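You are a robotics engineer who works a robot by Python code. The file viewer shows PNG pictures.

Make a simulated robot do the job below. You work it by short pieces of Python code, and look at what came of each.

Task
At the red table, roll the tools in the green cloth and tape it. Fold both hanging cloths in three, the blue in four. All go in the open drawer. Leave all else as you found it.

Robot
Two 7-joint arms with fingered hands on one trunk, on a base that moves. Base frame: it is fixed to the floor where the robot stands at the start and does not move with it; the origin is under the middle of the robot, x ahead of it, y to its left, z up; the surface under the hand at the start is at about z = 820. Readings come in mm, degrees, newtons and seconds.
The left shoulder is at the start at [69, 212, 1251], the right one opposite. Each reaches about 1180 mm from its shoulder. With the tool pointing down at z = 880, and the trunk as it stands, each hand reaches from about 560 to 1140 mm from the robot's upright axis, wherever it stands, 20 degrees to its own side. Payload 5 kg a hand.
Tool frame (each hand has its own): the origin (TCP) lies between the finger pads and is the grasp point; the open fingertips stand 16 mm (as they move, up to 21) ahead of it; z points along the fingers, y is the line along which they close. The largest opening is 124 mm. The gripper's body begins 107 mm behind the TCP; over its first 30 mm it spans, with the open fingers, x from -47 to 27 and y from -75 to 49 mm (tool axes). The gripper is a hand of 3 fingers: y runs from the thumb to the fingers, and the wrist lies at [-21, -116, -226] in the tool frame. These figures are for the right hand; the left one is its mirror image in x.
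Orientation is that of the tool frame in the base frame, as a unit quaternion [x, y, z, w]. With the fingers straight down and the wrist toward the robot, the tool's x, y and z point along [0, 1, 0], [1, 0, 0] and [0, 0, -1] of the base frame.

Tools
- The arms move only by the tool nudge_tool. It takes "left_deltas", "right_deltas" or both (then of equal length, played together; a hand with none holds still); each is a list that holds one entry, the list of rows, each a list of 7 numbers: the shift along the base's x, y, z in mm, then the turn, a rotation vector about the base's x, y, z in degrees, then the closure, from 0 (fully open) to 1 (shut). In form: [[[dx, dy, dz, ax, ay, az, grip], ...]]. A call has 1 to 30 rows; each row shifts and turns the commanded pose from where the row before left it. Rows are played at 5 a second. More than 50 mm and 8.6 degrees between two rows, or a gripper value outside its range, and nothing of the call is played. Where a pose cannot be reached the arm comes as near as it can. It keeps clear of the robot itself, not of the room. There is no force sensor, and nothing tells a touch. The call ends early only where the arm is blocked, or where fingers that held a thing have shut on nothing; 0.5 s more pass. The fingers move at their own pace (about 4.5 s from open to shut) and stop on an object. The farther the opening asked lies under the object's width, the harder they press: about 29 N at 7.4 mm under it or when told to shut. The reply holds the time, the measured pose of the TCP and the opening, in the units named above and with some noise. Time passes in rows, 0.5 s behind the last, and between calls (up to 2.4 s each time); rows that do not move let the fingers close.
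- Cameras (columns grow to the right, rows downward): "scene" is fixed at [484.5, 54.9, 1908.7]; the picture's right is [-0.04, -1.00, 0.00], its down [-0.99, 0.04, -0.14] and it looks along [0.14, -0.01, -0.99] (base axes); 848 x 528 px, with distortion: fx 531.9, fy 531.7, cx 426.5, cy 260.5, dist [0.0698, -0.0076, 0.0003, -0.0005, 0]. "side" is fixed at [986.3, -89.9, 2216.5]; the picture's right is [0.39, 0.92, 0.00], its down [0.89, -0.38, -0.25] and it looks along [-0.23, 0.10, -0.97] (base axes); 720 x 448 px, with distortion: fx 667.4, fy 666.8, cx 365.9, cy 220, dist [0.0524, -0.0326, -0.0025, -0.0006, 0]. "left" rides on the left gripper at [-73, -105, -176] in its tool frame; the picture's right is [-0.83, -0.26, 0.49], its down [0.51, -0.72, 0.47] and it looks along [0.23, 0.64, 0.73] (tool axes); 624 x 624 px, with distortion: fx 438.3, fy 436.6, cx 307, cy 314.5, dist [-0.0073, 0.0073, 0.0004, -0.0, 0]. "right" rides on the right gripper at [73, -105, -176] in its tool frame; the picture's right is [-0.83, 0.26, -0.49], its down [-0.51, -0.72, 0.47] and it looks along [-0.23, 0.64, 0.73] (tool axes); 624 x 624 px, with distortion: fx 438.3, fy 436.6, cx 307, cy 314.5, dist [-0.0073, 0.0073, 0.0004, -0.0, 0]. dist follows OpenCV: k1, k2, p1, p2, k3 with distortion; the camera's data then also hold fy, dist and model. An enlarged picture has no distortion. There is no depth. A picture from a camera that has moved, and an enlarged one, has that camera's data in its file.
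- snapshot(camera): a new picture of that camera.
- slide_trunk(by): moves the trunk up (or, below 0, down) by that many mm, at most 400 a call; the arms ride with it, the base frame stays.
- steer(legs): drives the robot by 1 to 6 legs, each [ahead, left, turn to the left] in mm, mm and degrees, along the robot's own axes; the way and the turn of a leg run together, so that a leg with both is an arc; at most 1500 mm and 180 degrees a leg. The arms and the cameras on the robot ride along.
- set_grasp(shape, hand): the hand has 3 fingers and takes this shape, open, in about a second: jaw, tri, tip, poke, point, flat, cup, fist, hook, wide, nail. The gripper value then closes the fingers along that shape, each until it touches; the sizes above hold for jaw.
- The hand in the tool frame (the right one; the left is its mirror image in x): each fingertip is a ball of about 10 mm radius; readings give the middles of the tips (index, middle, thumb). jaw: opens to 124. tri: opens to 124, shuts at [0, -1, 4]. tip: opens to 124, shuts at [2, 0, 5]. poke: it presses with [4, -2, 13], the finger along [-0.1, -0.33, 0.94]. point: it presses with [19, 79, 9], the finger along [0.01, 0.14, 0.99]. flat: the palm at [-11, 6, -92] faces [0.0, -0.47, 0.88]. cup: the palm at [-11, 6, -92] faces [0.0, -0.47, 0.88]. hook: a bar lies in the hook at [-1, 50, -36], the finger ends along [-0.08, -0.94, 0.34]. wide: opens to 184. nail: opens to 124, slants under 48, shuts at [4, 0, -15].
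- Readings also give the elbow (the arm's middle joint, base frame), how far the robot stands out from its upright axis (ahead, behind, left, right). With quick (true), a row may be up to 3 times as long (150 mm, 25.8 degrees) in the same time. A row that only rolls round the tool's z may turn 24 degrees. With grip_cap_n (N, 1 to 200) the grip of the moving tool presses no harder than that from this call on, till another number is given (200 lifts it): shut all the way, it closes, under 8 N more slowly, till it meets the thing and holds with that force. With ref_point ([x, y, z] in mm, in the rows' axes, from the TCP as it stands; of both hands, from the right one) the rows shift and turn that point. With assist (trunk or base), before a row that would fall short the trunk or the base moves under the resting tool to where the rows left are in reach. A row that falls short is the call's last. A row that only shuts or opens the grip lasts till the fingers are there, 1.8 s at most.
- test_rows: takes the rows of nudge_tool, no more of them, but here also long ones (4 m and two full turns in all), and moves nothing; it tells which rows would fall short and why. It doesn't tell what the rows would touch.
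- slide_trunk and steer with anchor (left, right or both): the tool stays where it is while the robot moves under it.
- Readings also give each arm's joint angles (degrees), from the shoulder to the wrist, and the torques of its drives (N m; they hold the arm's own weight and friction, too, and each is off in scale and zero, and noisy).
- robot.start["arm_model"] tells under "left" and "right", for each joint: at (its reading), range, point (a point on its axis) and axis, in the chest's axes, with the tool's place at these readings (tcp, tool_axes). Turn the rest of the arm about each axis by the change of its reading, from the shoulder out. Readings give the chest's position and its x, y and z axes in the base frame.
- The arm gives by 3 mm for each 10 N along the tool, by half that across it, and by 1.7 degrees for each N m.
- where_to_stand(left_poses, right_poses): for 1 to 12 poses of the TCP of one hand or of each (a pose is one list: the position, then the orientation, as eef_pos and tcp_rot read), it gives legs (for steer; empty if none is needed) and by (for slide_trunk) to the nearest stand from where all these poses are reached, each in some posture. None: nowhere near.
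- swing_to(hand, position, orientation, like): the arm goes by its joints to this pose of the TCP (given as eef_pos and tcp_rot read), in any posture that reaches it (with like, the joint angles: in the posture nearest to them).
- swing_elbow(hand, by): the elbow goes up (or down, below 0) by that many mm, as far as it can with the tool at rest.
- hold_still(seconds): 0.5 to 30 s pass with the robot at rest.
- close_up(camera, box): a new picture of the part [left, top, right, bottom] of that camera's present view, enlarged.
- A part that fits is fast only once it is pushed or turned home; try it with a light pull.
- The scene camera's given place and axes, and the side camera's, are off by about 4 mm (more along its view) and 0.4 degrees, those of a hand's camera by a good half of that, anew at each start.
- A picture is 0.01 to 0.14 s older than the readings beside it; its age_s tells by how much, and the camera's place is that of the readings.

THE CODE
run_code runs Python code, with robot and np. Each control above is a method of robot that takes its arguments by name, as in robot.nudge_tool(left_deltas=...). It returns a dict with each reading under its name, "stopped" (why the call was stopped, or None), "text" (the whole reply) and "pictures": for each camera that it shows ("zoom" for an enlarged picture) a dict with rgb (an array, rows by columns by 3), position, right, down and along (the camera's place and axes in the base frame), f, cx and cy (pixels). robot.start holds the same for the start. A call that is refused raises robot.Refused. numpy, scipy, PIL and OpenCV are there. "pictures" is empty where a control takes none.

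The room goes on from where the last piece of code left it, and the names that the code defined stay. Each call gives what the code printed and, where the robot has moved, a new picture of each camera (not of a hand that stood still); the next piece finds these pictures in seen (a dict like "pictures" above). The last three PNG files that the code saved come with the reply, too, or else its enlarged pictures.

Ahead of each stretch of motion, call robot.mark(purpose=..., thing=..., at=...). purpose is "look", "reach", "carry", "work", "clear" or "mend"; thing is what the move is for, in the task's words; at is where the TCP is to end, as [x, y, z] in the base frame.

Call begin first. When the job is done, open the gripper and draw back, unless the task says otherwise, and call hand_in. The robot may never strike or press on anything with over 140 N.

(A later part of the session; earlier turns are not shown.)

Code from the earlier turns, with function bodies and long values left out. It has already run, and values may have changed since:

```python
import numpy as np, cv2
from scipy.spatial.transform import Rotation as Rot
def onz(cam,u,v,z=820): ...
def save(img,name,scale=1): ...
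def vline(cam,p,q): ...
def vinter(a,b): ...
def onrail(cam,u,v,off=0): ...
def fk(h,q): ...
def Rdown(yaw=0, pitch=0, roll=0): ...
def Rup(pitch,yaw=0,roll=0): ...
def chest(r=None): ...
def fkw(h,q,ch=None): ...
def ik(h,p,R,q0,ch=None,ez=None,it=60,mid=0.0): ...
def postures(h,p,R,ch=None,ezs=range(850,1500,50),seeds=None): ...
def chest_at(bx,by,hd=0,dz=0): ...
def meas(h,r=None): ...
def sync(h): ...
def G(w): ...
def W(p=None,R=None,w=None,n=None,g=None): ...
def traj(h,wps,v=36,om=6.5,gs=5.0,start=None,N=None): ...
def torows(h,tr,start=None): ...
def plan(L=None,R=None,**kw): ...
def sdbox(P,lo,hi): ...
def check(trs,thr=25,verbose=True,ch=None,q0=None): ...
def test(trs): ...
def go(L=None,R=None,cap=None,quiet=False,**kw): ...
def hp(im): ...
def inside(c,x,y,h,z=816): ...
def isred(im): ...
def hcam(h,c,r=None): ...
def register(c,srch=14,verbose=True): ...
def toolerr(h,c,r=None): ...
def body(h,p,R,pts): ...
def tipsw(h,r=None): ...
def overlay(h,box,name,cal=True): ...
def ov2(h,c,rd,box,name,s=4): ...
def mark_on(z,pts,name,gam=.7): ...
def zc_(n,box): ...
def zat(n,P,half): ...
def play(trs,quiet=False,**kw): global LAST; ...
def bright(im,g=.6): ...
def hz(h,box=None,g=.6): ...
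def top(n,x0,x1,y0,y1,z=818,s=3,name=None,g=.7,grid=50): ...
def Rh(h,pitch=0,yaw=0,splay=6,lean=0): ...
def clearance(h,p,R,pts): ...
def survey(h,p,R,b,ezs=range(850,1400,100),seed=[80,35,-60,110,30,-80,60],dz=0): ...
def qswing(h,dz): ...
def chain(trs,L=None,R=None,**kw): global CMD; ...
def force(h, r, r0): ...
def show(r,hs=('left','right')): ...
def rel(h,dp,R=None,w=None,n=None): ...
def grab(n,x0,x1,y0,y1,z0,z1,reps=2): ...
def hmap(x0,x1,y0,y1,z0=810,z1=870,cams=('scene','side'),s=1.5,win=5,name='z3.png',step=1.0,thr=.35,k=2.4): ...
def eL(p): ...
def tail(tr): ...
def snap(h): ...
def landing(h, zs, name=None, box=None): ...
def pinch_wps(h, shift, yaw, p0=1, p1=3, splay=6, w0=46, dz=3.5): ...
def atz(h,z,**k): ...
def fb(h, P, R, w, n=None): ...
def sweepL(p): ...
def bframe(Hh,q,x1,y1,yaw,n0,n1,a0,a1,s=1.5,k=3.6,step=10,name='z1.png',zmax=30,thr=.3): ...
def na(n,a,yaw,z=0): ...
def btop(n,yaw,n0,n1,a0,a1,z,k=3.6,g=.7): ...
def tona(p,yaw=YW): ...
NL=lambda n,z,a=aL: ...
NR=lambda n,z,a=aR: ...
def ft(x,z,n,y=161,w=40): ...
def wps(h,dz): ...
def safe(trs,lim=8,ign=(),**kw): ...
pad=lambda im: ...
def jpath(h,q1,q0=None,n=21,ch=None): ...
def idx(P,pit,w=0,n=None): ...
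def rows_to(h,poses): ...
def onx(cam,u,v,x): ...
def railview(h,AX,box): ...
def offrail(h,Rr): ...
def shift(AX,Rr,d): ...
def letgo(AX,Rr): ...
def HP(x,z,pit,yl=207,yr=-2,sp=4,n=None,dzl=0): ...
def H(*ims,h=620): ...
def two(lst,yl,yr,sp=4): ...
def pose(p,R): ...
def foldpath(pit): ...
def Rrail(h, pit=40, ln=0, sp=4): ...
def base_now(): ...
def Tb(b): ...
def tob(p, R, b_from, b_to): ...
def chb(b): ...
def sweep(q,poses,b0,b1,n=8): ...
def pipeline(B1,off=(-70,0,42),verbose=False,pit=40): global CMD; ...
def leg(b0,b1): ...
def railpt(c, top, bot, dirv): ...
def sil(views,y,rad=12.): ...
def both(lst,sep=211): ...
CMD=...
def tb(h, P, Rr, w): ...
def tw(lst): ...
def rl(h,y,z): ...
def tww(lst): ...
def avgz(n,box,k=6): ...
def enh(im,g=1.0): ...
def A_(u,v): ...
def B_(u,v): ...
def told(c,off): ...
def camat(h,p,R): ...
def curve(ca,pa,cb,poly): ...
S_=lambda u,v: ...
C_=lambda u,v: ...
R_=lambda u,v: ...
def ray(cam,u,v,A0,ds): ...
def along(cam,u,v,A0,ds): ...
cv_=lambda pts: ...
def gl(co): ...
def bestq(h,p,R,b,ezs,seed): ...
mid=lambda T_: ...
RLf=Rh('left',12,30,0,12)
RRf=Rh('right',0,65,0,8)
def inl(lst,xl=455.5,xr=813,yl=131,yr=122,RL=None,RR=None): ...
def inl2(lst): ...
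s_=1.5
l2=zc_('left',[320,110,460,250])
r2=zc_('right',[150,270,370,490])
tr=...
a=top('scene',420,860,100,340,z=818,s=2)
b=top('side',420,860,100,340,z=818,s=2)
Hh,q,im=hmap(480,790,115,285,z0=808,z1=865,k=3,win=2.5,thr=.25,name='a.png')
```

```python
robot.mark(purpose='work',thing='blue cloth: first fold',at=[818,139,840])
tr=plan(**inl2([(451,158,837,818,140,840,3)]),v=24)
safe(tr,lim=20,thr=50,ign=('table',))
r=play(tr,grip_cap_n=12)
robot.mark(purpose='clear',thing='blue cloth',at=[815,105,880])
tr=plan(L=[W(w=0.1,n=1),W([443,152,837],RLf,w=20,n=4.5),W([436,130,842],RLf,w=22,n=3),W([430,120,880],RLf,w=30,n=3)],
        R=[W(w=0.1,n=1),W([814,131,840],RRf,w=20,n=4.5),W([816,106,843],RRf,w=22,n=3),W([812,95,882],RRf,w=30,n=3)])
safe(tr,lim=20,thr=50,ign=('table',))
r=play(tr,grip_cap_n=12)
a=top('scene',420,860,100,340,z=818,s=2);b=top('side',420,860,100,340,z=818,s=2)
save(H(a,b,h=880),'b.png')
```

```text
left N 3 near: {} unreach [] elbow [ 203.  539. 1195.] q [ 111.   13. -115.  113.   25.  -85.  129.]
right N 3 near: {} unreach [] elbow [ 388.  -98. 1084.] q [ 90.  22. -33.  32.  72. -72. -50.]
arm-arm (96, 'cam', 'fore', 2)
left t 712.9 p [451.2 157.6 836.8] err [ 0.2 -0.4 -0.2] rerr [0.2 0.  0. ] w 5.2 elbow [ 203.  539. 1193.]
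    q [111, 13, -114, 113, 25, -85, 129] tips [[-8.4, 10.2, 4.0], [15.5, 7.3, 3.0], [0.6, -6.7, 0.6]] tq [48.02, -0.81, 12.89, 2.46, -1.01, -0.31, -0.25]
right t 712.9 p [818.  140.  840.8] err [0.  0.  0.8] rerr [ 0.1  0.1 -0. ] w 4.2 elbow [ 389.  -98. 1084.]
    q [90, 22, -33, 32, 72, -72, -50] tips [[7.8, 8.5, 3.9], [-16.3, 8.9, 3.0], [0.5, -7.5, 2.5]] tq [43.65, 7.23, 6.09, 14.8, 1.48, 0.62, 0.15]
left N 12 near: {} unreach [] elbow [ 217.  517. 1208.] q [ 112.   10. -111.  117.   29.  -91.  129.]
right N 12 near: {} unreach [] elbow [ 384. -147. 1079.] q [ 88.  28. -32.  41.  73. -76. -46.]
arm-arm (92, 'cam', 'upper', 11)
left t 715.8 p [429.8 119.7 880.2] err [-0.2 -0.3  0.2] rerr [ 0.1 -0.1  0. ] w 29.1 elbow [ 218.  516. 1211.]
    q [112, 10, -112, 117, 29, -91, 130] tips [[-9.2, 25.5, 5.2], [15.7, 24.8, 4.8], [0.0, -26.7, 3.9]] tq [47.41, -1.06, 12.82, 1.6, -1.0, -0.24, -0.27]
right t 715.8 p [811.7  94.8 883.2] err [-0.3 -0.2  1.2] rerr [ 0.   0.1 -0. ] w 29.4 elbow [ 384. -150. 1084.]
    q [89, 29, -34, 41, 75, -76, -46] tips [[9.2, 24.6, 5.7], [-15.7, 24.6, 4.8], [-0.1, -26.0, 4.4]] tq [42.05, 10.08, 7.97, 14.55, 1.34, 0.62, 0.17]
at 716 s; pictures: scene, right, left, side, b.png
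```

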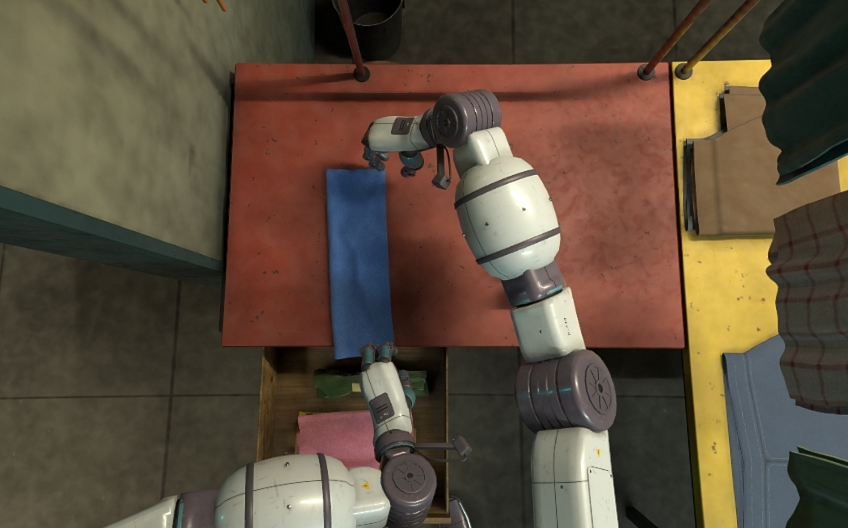

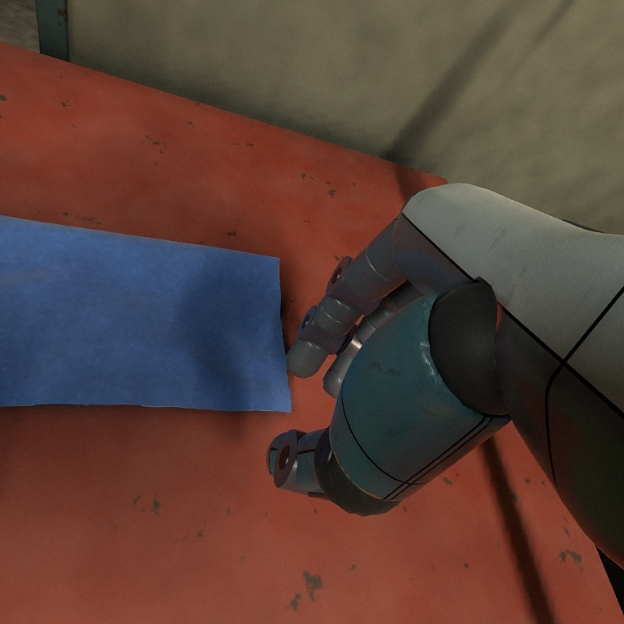

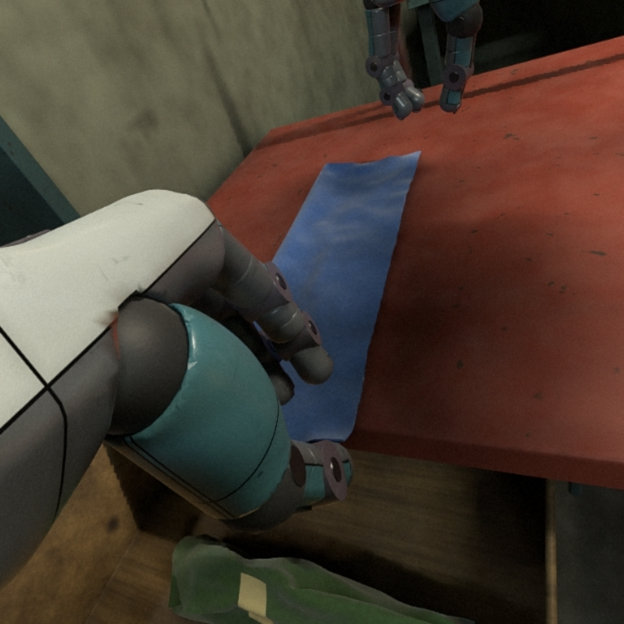

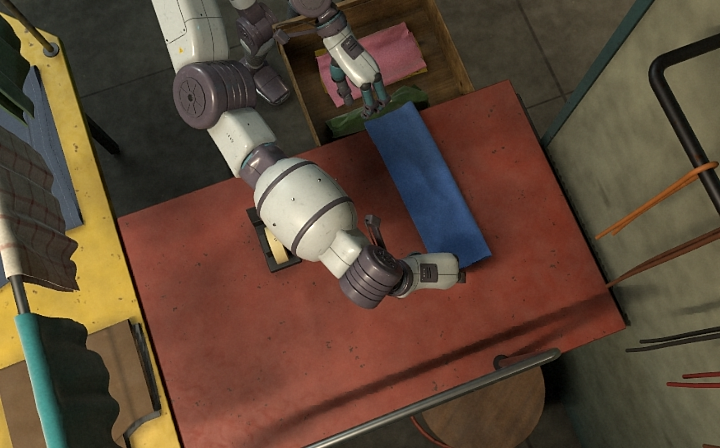

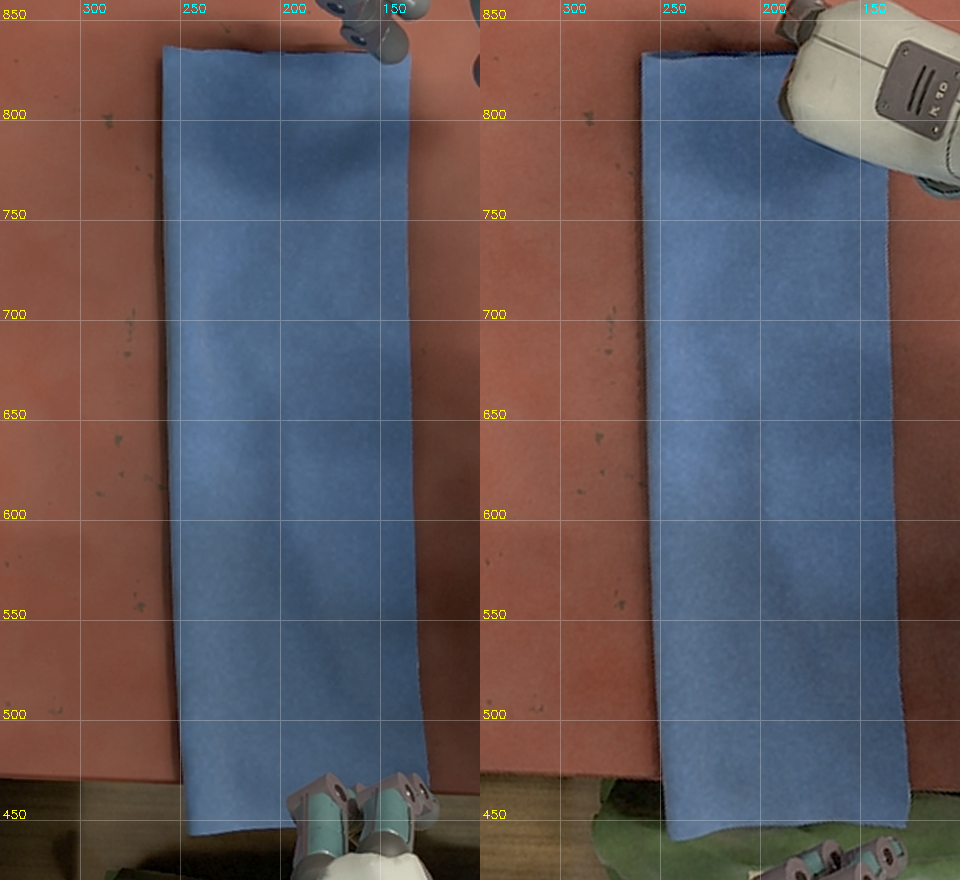

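```python
RS=Rh('left',35,2,0)
L=[W([412,150,872],Rh('left',22,18,0,6),w=42),W(tb('left',[414,188,815],RS,50),RS,w=50),W(tb('left',[420,189,793],RS,52),RS,w=52,n=2.5)]
R=[W([790,40,950],Rh('right',5,50,0,6),w=40),W([760,-30,1000],Rh('right',10,30,0,4),w=50)]
tr=plan(L=L,R=R,v=28)
qq=check(tr,thr=60)
# the fold path and the drawer poses from this stand
sv={h:list(CMD[h]) for h in CMD}
for h in tr:CMD[h]=list(tr[h][-1])
t2=plan(L=[W([480,190,850],Rh('left',25,2,0)),W([640,195,1000],Rh('left',10,2,0)),W([822,200,840],Rh('left',0,2,0))]);q2=check(t2,thr=60,q0=qq)
CMD['left']=list(t2['left'][-1])
t3=plan(L=[W([650,200,840],Rh('left',0,2,0)),W([600,200,1060],Rh('left',0,-20,0)),W([300,150,1060],Rh('left',0,-90,0)),W([255,140,900],Rh('left',0,-90,0)),W([255,315,715],Rh('left',0,-90,0))]);q3=check(t3,thr=60,q0=q2)
CMD.update(sv)
```

```text
left N 9 near: {} unreach [] elbow [ 203.  544. 1218.] q [ 115.   13. -134.  116.   -8.  -82.  127.]
right N 9 near: {'sidecloth': (42, 'fore', 8)} unreach [] elbow [ 288. -354. 1054.] q [ 69.  52. -25.  88.  60. -64.   6.]
arm-arm (113, 'cam', 'upper', 0)
left N 16 near: {} unreach [15] elbow [ 260.  307. 1163.] q [ 106.  -16. -115.   19.   94.  -40.   26.]
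arm-arm (128, 'cam', 'fing', 15)
left N 37 near: {'drL': (35, 'thumb', 36)} unreach [] elbow [  23.  714. 1169.] q [ 105.   43. -118.  109.  107.  -36.  -63.]
arm-arm (137, 'cam', 'fing', 0)
at 716 s; pictures: none, as the robot has not moved
```

```python
sv={h:list(CMD[h]) for h in CMD}
for h in tr:CMD[h]=list(tr[h][-1])
for pit in (0,6,12):
    t2=plan(L=[W([480,190,850],Rh('left',25,2,0)),W([640,193,1000],Rh('left',12,2,0)),W([808,195,838],Rh('left',pit,2,0)),W([822,195,838],Rh('left',pit+4,2,0)),W([845,195,850],Rh('left',pit+14,2,0))]);q2=check(t2,thr=60,q0=qq)
    print([int(ik('left',t[0],t[1],q2['left'])[0][3]) for t in t2['left'][-6:]])
CMD.update(sv)
rows=[[0,0,0,0,0,0,0.7]]
def trow(h,p,R):
    p0,R0=CMD[h][0],CMD[h][1];return [*(np.array(p)-p0),*np.degrees(Rot.from_matrix(R@R0.T).as_rotvec()),.7]
for pit in (0,6):
    print(robot.test_rows(left_deltas=[[[float(v) for v in trow('left',[812,195,838],Rh('left',pit,2,0))]]])['text'][:300])
```

```text
left N 19 near: {} unreach [15, 16, 18] elbow [ 252.  244. 1144.] q [101. -23. -90.   6.  64. -28.  24.]
arm-arm (131, 'cam', 'fing', 15)
[6, 6, 2, 2, 6, 6]
left N 19 near: {} unreach [] elbow [ 265.  321. 1192.] q [ 111.  -15. -135.   32.   64.  -20.   74.]
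arm-arm (133, 'cam', 'cam', 10)
[48, 37, 28, 28, 30, 31]
left N 19 near: {} unreach [] elbow [ 263.  342. 1191.] q [ 111.  -13. -132.   38.   36.  -23.   98.]
arm-arm (136, 'cam', 'cam', 10)
[52, 43, 37, 37, 37, 37]
left hand would fall short: row 1 (row 1: joint 2 at its end (1 is at the shoulder); short by 7.0 mm and 0.0 degrees; the last pose is in reach with the trunk moved by -50.0 mm; with assist the robot looks for a place from which the rows are in reach)
left fingertips at the last pose, as now bent (b
every row is in reach
left fingertips at the last pose, as now bent (base frame): [[838.0, 187.0, 836.0], [837.0, 212.0, 836.0], [786.0, 194.0, 832.0]]
at 716 s; pictures: scene, side
```

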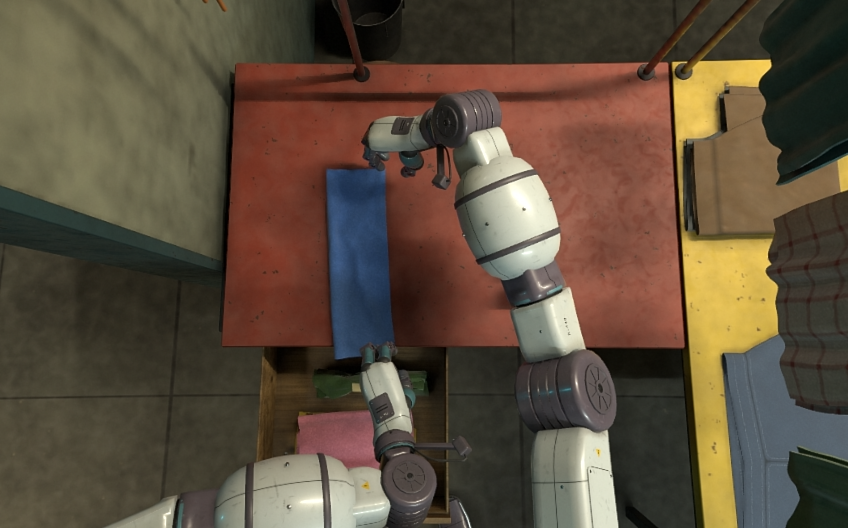

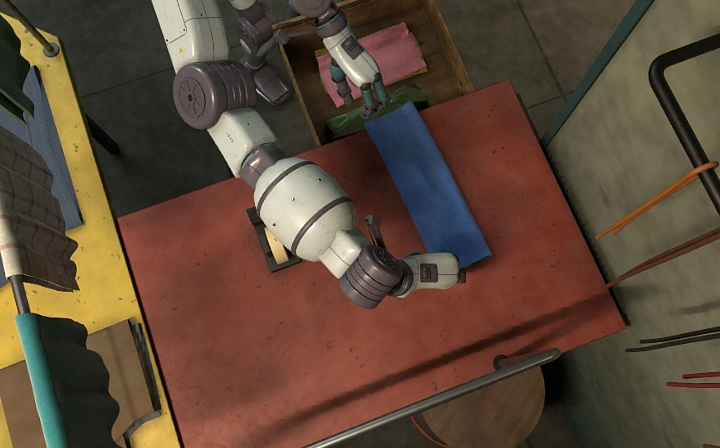

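```python
R=[W([800,45,945],Rh('right',5,50,0,6),w=40),W([785,-15,990],Rh('right',10,30,0,4),w=50)]
tr=plan(L=L,R=R,v=28)
robot.mark(purpose='reach',thing='blue cloth: near end of the strip',at=[480,190,838])
safe(tr,lim=20,thr=60)
r=play(tr,grip_cap_n=12)
zl,il=hz('left',[220,290,480,550])
a=top('scene',410,560,100,290,z=814,s=3)
save(H(il,a,h=624),'a.png');print(tipsw('left'))
```

```text
left N 9 near: {} unreach [] elbow [ 203.  544. 1218.] q [ 115.   13. -134.  116.   -8.  -82.  127.]
right N 9 near: {} unreach [] elbow [ 304. -329. 1051.] q [ 72.  49. -27.  83.  59. -64.   4.]
arm-arm (112, 'cam', 'upper', 0)
left t 718.1 p [448.  189.6 818. ] err [-0.5 -0.4  0.7] rerr [ 0.2  0.2 -0.2] w 51.2 elbow [ 181.  571. 1180.]
    q [110, 17, -128, 116, -10, -81, 120] tips [[-9.3, 36.1, 4.3], [16.2, 35.4, 5.1], [1.5, -36.8, 3.7]] tq [47.6, -0.34, 11.73, 4.33, -1.01, -0.56, -0.22]
right t 718.1 p [784.7 -14.7 991.6] err [-0.3  0.3  1.6] rerr [ 0.1 -0.1 -0.1] w 48.9 elbow [ 304. -329. 1050.]
    q [72, 49, -26, 84, 58, -64, 5] tips [[9.2, 35.1, 5.3], [-15.8, 34.4, 4.7], [-0.5, -35.0, 2.9]] tq [31.22, 22.62, 12.86, 11.4, 0.36, 1.74, 0.17]
[[480.37509809 181.28086884 835.05388755]
 [479.43745061 206.76720654 834.08053852]
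 [419.86647386 190.27428738 793.95358564]]
at 718 s; pictures: scene, right, left, side, a.png
```

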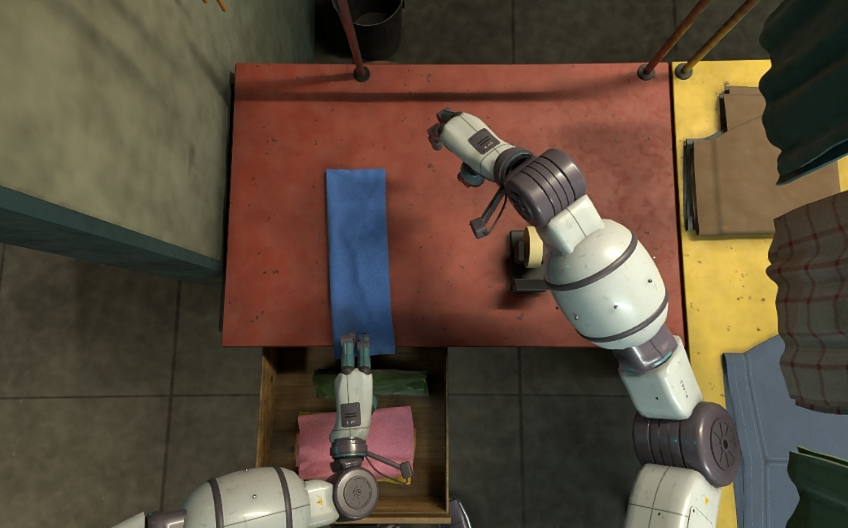

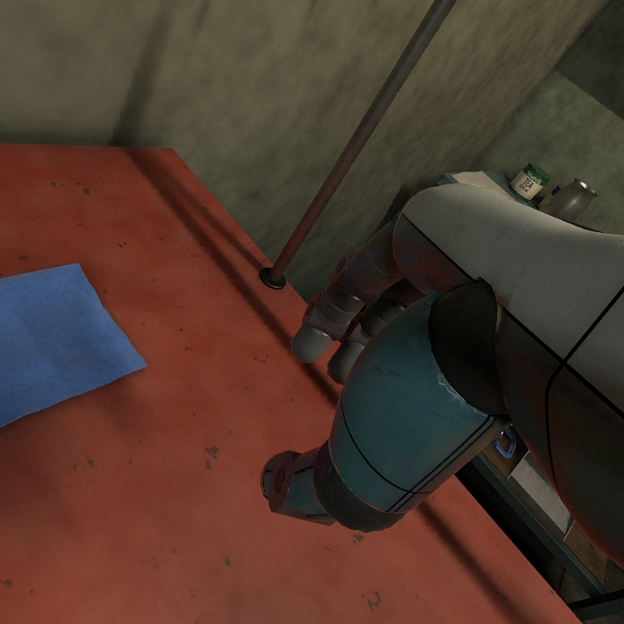

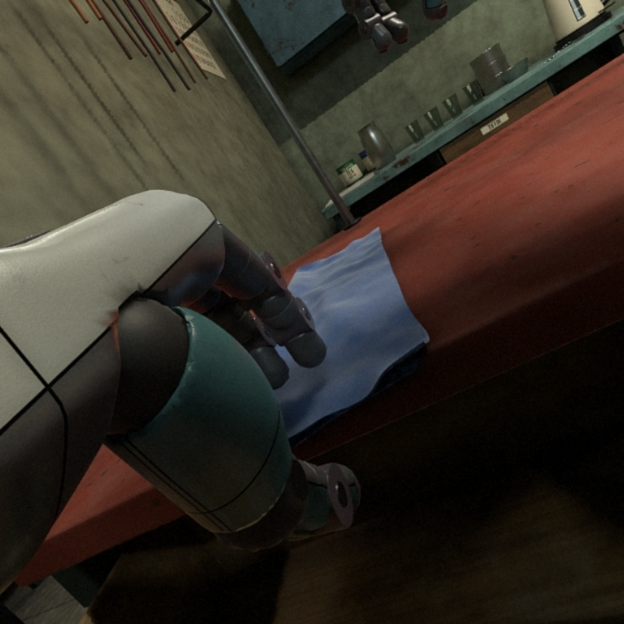

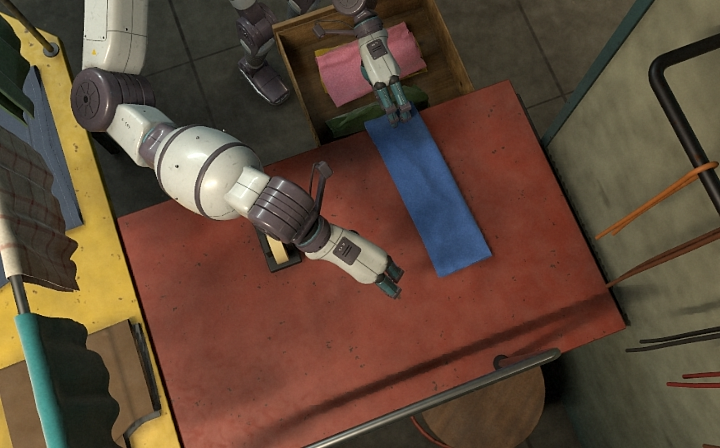

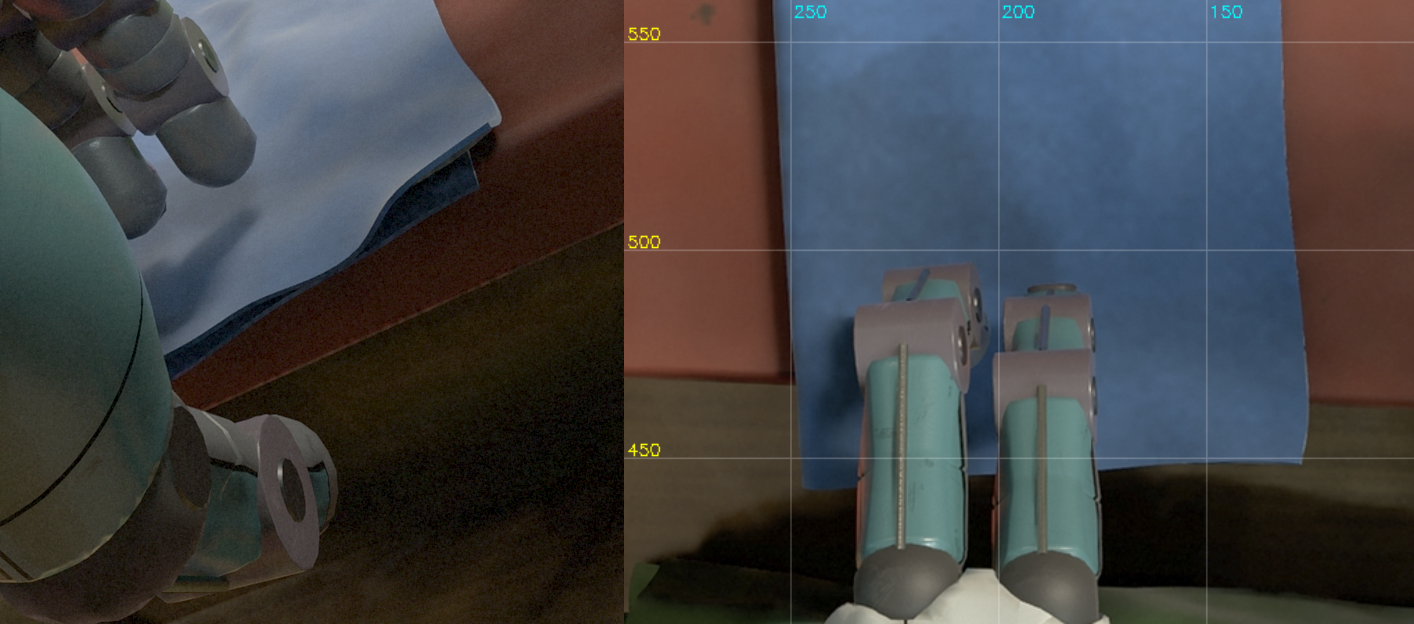

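```python
for uv in ((180,372),(235,335),(290,297),(350,268),(478,187)):
    print(uv,[onx(zl,*uv,xx).round(1).tolist() for xx in (446,451)])
print('table lower edge',[onx(zl,u,v,xx).round(1).tolist() for (u,v),xx in (((230,398),466),((620,224),463))])
print('table top edge',[onz(zl,u,v,zz).round(1).tolist() for (u,v),zz in (((560,120),816),((560,120),818))])
```

```text
(180, 372) [[446.0, 206.7, 806.7], [451.0, 209.3, 804.0]]
(235, 335) [[446.0, 191.7, 808.5], [451.0, 193.9, 805.8]]
(290, 297) [[446.0, 177.3, 810.4], [451.0, 179.1, 807.8]]
(350, 268) [[446.0, 163.6, 810.0], [451.0, 165.0, 807.4]]
(478, 187) [[446.0, 133.9, 812.7], [451.0, 134.5, 810.2]]
table lower edge [[466.0, 211.0, 784.0], [463.0, 115.6, 781.8]]
table top edge [[448.2, 114.8, 816.0], [444.1, 114.7, 818.0]]
at 718 s; pictures: none, as the robot has not moved
```

```python
L=[W(tb('left',[450,187.5,791.5],RS,53),RS,53,n=3),W(tb('left',[450.5,187.5,812],RS,45),RS,45,n=2.5),W(tb('left',[453,187.5,830],RS,36),RS,36,n=2.5),W(tb('left',[463,187.5,830.5],RS,28),RS,28,n=2.5)]
tr=plan(L=L);safe(tr,lim=20,thr=50,ign=('table',));r=play(tr,grip_cap_n=12)
zl,il=hz('left',[240,300,460,520]);zs=zc_('side',[355,80,435,150])
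save(H(il,bright(zs['rgb'],.6),h=560),'a.png');print(tipsw('left'))
```

```text
left N 11 near: {} unreach [] elbow [ 186.  569. 1204.] q [ 113.   16. -125.  115.   -7.  -78.  119.]
arm-arm (309, 'fing', 'cam', 10)
left t 721.2 p [481.  187.9 848.4] err [-0.6 -0.3  0.4] rerr [ 0.1  0.3 -0.2] w 30.4 elbow [ 187.  569. 1205.]
    q [113, 16, -125, 115, -6, -78, 119] tips [[-8.0, 23.3, 4.4], [14.5, 24.5, 4.0], [0.3, -22.9, 3.3]] tq [47.89, 0.06, 11.84, 2.94, -1.2, -0.53, -0.2]
[[502.89696205 180.57246383 858.04781149]
 [502.94079484 203.08319197 859.10384059]
 [464.06157307 187.69287476 832.63812219]]
at 721 s; pictures: scene, left, side, a.png
```

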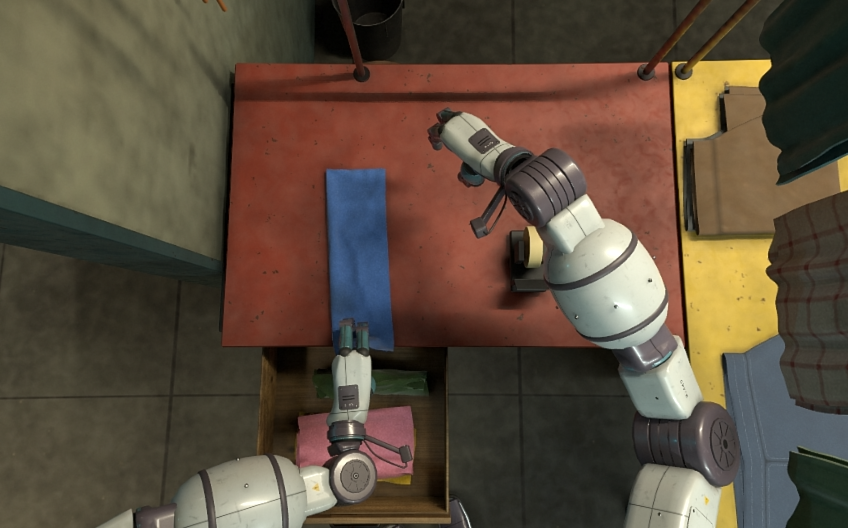

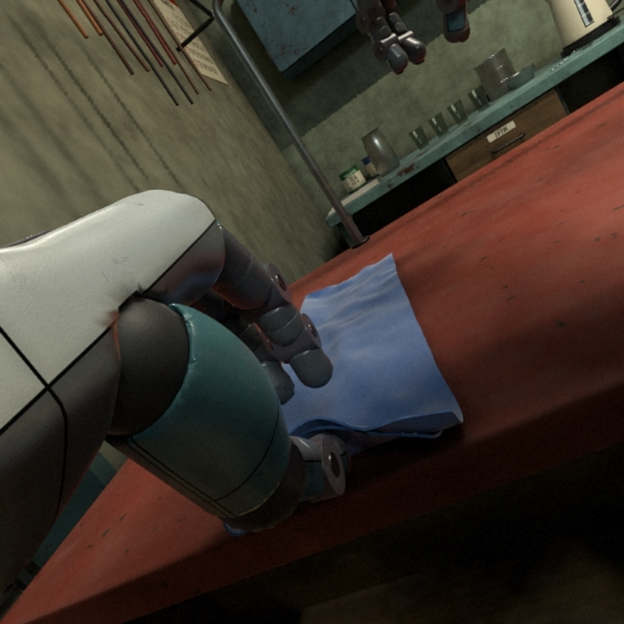

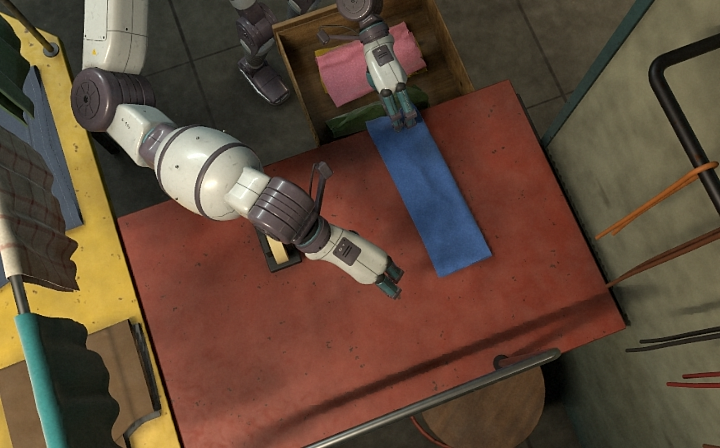

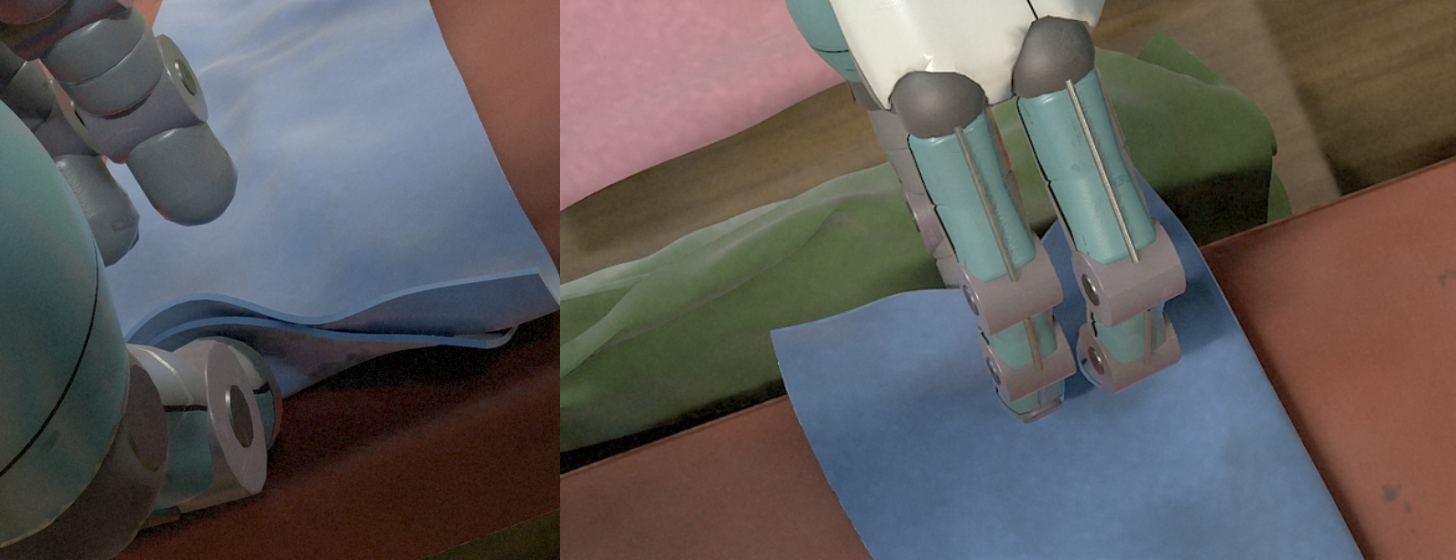

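```python
L=[W(tb('left',[468,187.5,829.5],RS,14),RS,14,n=3),W(tb('left',[469,187.5,829.5],RS,2),RS,0,n=3),W(n=1.5)]
tr=plan(L=L);safe(tr,lim=20,thr=50,ign=('table',));r=play(tr,grip_cap_n=12)
zl,il=hz('left',[240,300,460,520])
robot.mark(purpose='work',thing='blue cloth: second fold',at=[808,194,838])
tr=plan(L=[W([500,188,868],Rh('left',28,2,0)),W([545,189,915],Rh('left',18,2,0))],v=24);safe(tr,lim=20,thr=50,ign=('table',));r=play(tr,grip_cap_n=12)
zl2,il2=hz('left',[200,280,540,620])
save(H(il,il2,h=624),'a.png')
```

```text
left N 8 near: {} unreach [] elbow [ 186.  568. 1198.] q [ 112.   16. -126.  115.   -7.  -78.  119.]
arm-arm (310, 'fing', 'cam', 0)
left t 724.0 p [476.1 187.8 840.2] err [-0.9  0.   0.7] rerr [ 0.1  0.3 -0.2] w 0.0 elbow [ 185.  569. 1197.]
    q [112, 16, -126, 115, -7, -78, 119] tips [[-8.9, 5.3, 6.1], [15.7, 2.2, 4.1], [0.0, -13.2, 5.5]] tq [48.12, -0.94, 11.94, 3.14, -1.09, -0.48, -0.3]
left N 6 near: {} unreach [] elbow [ 194.  557. 1301.] q [ 124.   15. -119.  107.   26.  -60.  105.]
arm-arm (232, 'palm', 'cam', 5)
left t 726.2 p [544.5 189.2 915.3] err [-0.5  0.2  0.3] rerr [ 0.  -0.1 -0. ] w 0.0 elbow [ 195.  556. 1304.]
    q [125, 15, -120, 107, 26, -60, 106] tips [[-8.9, 5.3, 6.1], [14.9, 2.3, 3.5], [0.0, -13.2, 5.5]] tq [52.46, 1.12, 13.23, -1.98, -0.93, -0.07, -0.22]
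at 726 s; pictures: scene, left, side, a.png
```

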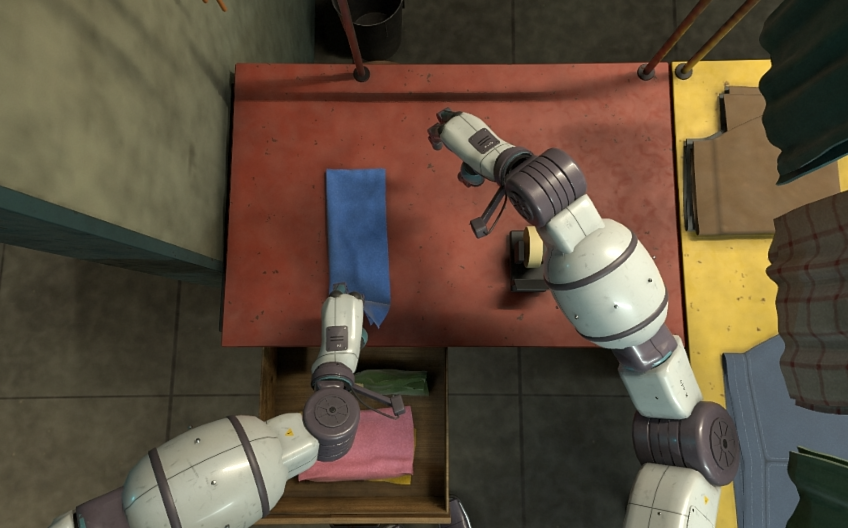

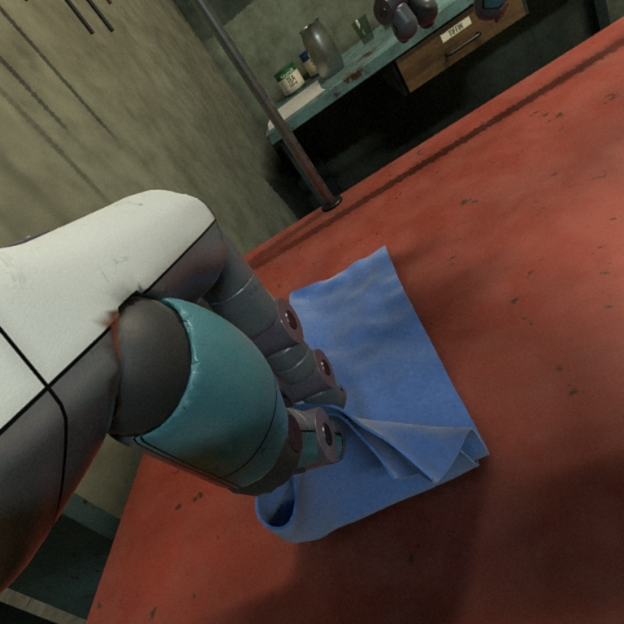

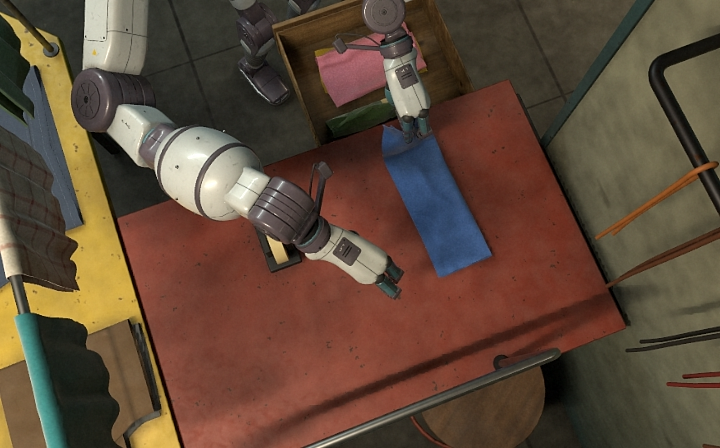

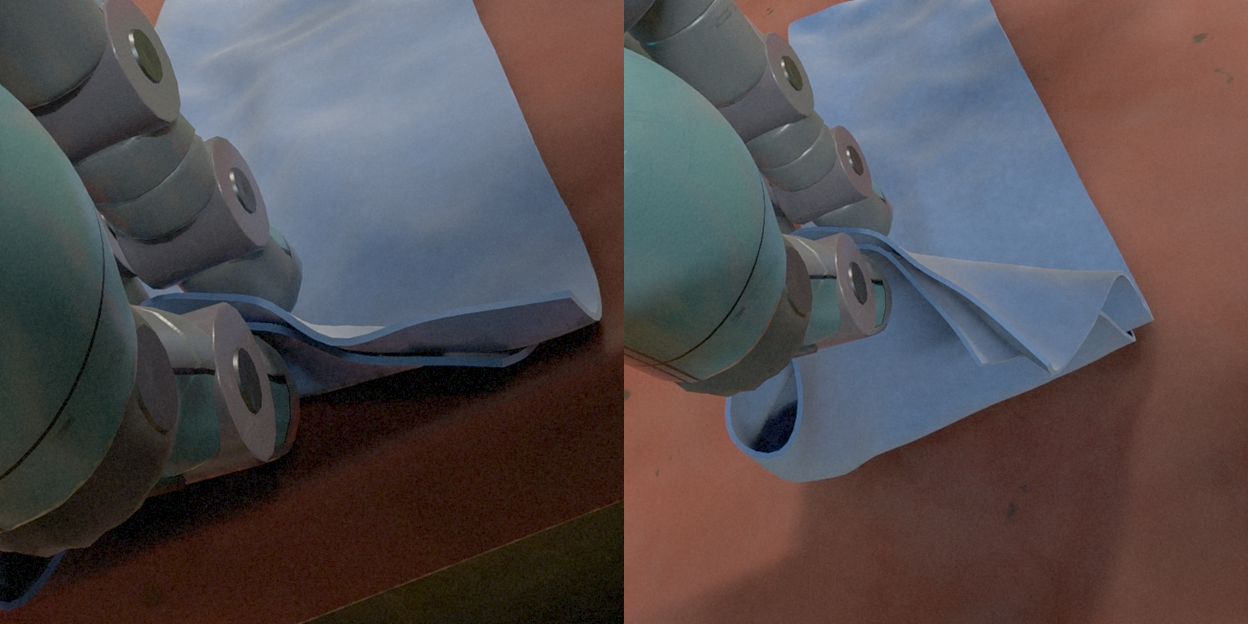

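```python
tr=plan(L=[W([612,191,980],Rh('left',4,2,0)),W([658,192,995],Rh('left',-8,2,0)),W([715,193,940],Rh('left',-8,2,0)),W([752,193,903],Rh('left',-4,2,0))],v=24)
safe(tr,lim=20,thr=50);r=play(tr,grip_cap_n=12)
a=top('scene',600,880,100,300,z=818,s=3);b=top('side',600,880,100,300,z=818,s=3)
save(H(a,b,h=840),'b.png')
r2=zc_('right',[0,200,240,440]);zl2,il2=hz('left',[200,280,540,620])
save(H(il2,bright(r2['rgb'],.6),h=624),'a.png')
```

```text
left N 13 near: {} unreach [] elbow [ 262.  386. 1255.] q [ 119.   -7. -117.   46.   88.  -46.   43.]
arm-arm (108, 'cam', 'cam', 8)
left t 729.6 p [751.2 193.7 903.1] err [-0.8  0.7  0.1] rerr [-0.   0.1  0. ] w 0.0 elbow [ 257.  401. 1206.]
    q [111, -5, -98, 46, 71, -54, 41] tips [[-8.9, 5.3, 6.1], [14.9, 2.3, 3.5], [0.0, -13.2, 5.5]] tq [65.21, -1.13, 10.27, -0.91, -0.07, 0.86, -0.29]
at 730 s; pictures: scene, left, side, b.png, a.png
```

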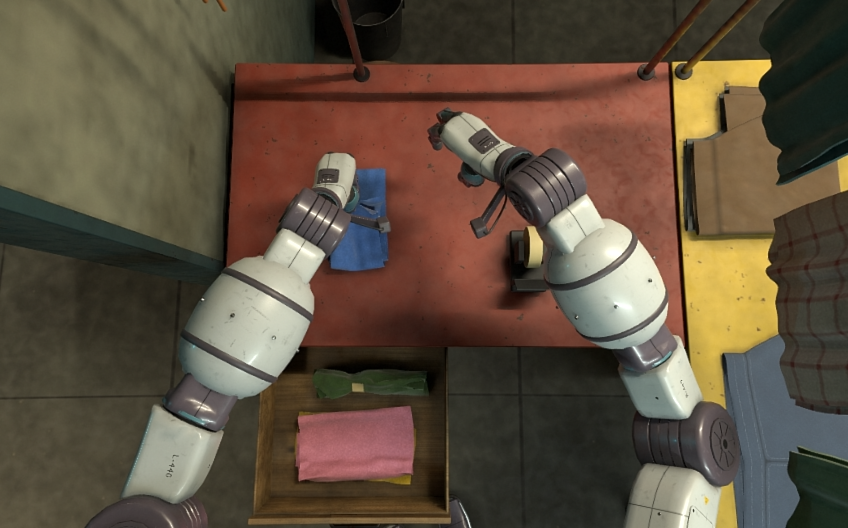

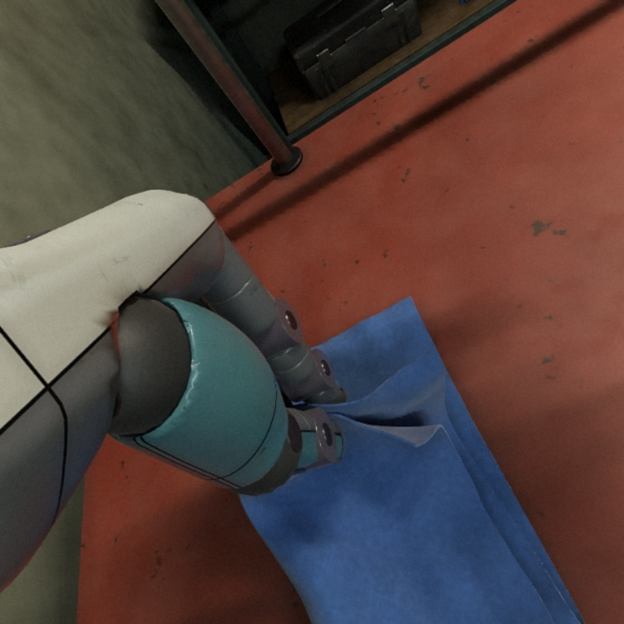

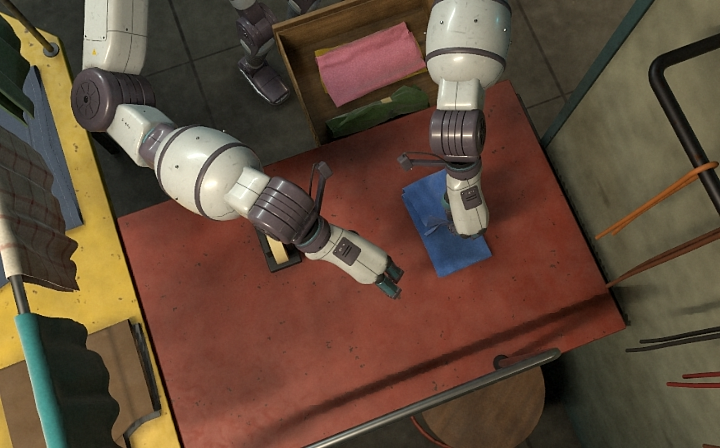

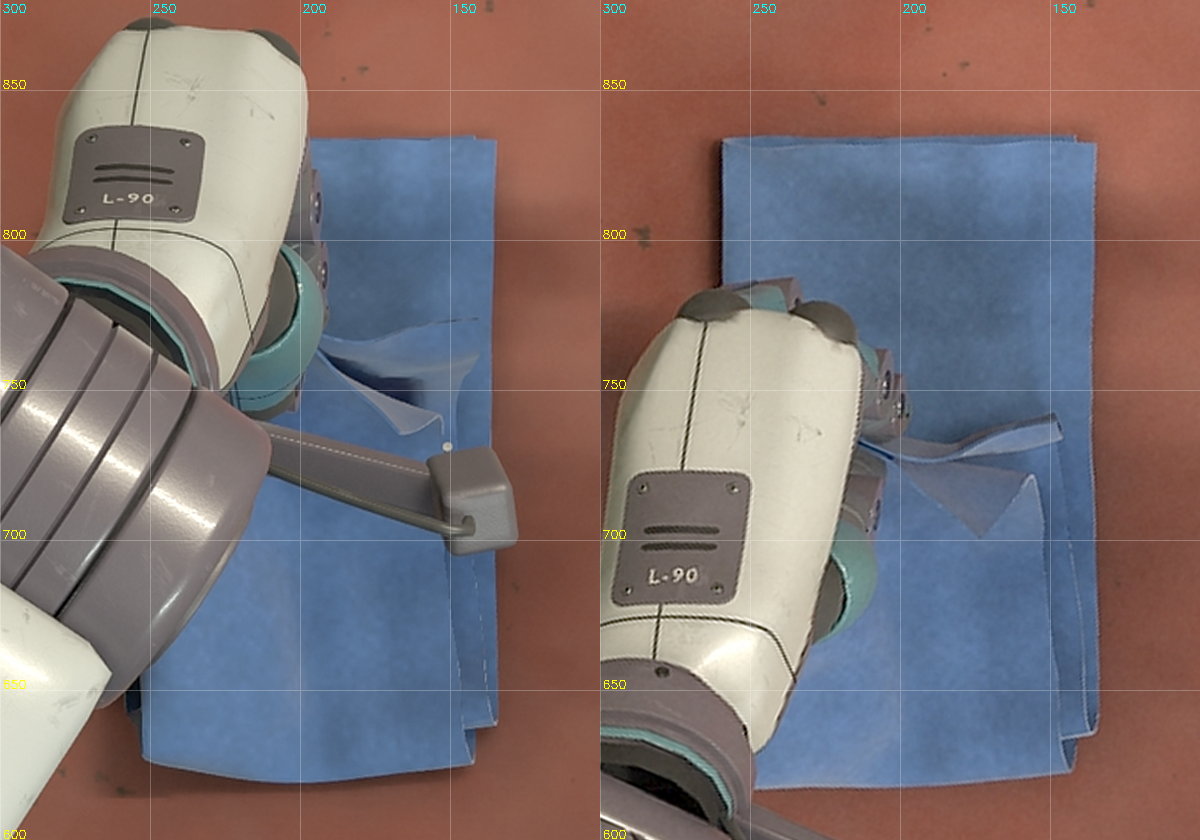

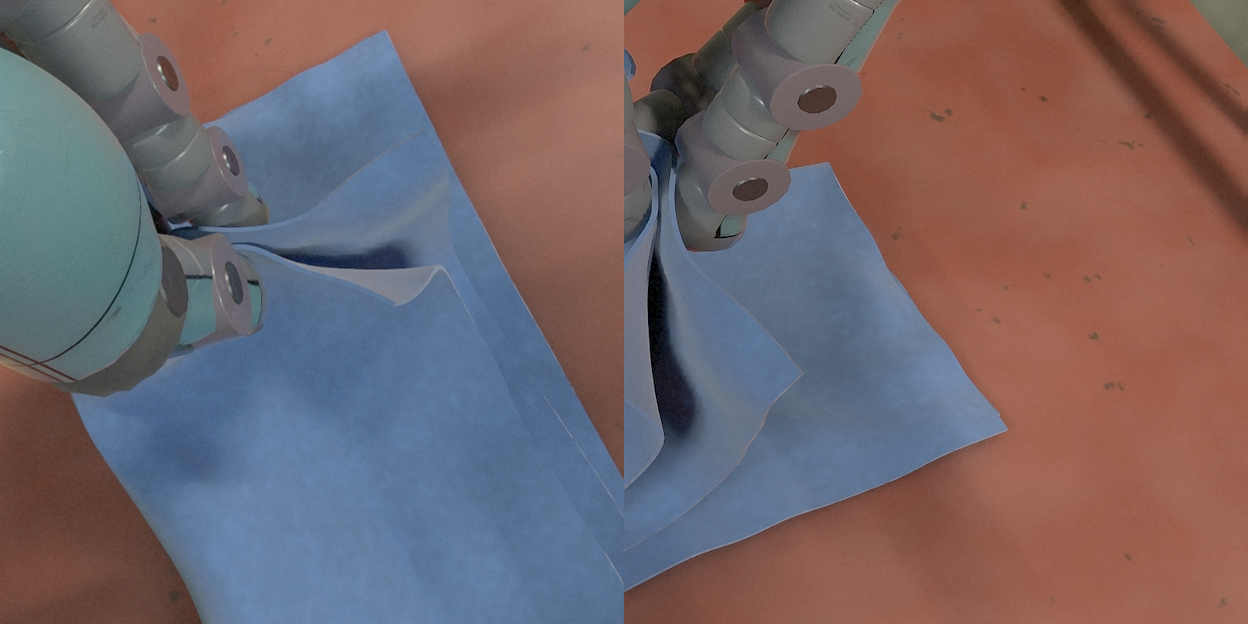

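```python
Hh,q,im=hmap(600,760,120,275,z0=810,z1=900,k=4,win=2.5,thr=.25,name='a.png')
for yc in (165,185,205):
    j=int((275-yc)*s_);print(yc,[(x,int(np.median(Hh[int((760-x)*s_),j-8:j+8]))-814) for x in range(612,750,8)])
zs=zc_('side',[385,160,475,250]);save(bright(zs['rgb'],.6),'b.png',1.5)
```

```text
165 [(612, 85), (620, 10), (628, 13), (636, 14), (644, 12), (652, 10), (660, 11), (668, 11), (676, 11), (684, 10), (692, 10), (700, 14), (708, 42), (716, 43), (724, 21), (732, 56), (740, 62), (748, 37)]
185 [(612, 9), (620, 9), (628, 12), (636, 12), (644, 11), (652, 10), (660, 12), (668, 14), (676, 15), (684, 17), (692, 18), (700, 18), (708, 41), (716, 65), (724, 71), (732, -1), (740, 33), (748, 35)]
205 [(612, 75), (620, 8), (628, 18), (636, 17), (644, 23), (652, 24), (660, 23), (668, 27), (676, 26), (684, 82), (692, 4), (700, 11), (708, 29), (716, -4), (724, 9), (732, 11), (740, 6), (748, 36)]
at 730 s; pictures: a.png, b.png
```

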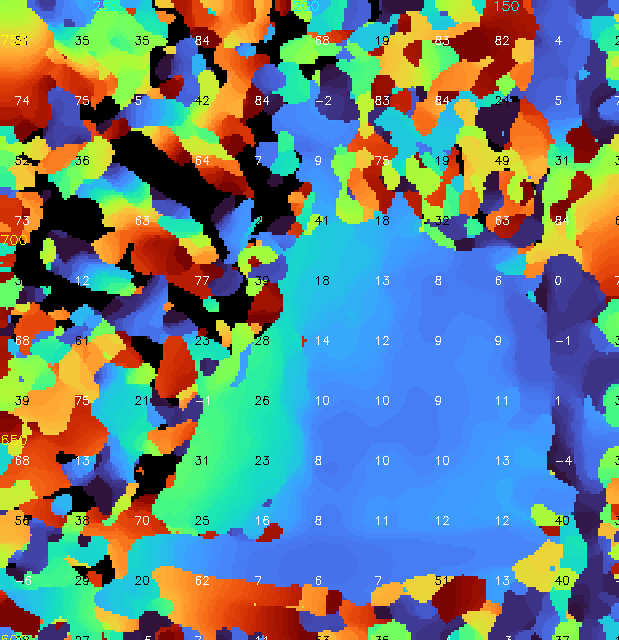

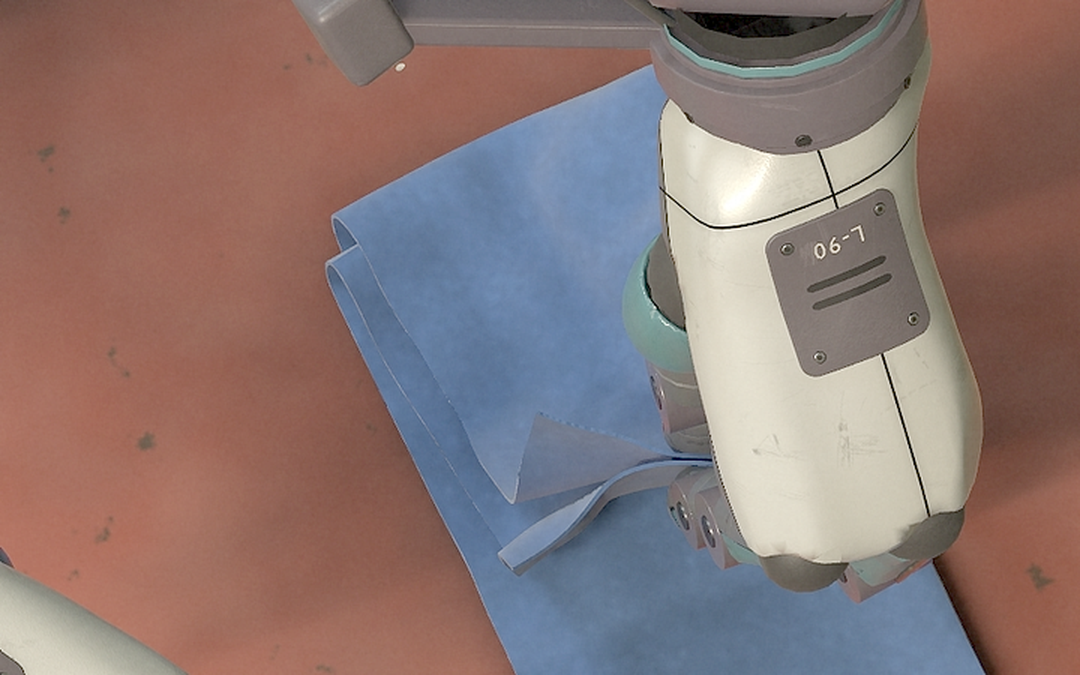

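```python
tr=plan(L=[W([745,194,945],Rh('left',-8,2,0)),W([738,194,976],Rh('left',-10,2,0))],v=18)
safe(tr,lim=20,thr=50);r=play(tr,grip_cap_n=12)
a=top('scene',600,880,100,300,z=818,s=3);b=top('side',600,880,100,300,z=818,s=3)
save(H(a,b,h=840),'b.png')
```

```text
left N 6 near: {} unreach [] elbow [ 260.  396. 1245.] q [116.  -5. -95.  45.  78. -64.  35.]
arm-arm (111, 'cam', 'cam', 3)
left t 731.5 p [737.2 194.3 976.3] err [-0.8  0.3  0.3] rerr [-0.1  0.1  0.2] w 0.0 elbow [ 259.  398. 1233.]
    q [114, -5, -90, 45, 73, -66, 35] tips [[-8.9, 5.3, 6.1], [14.9, 2.3, 3.5], [0.1, -14.8, 5.0]] tq [65.43, -1.51, 10.4, 0.1, 0.01, 0.68, -0.32]
at 732 s; pictures: scene, left, side, b.png
```

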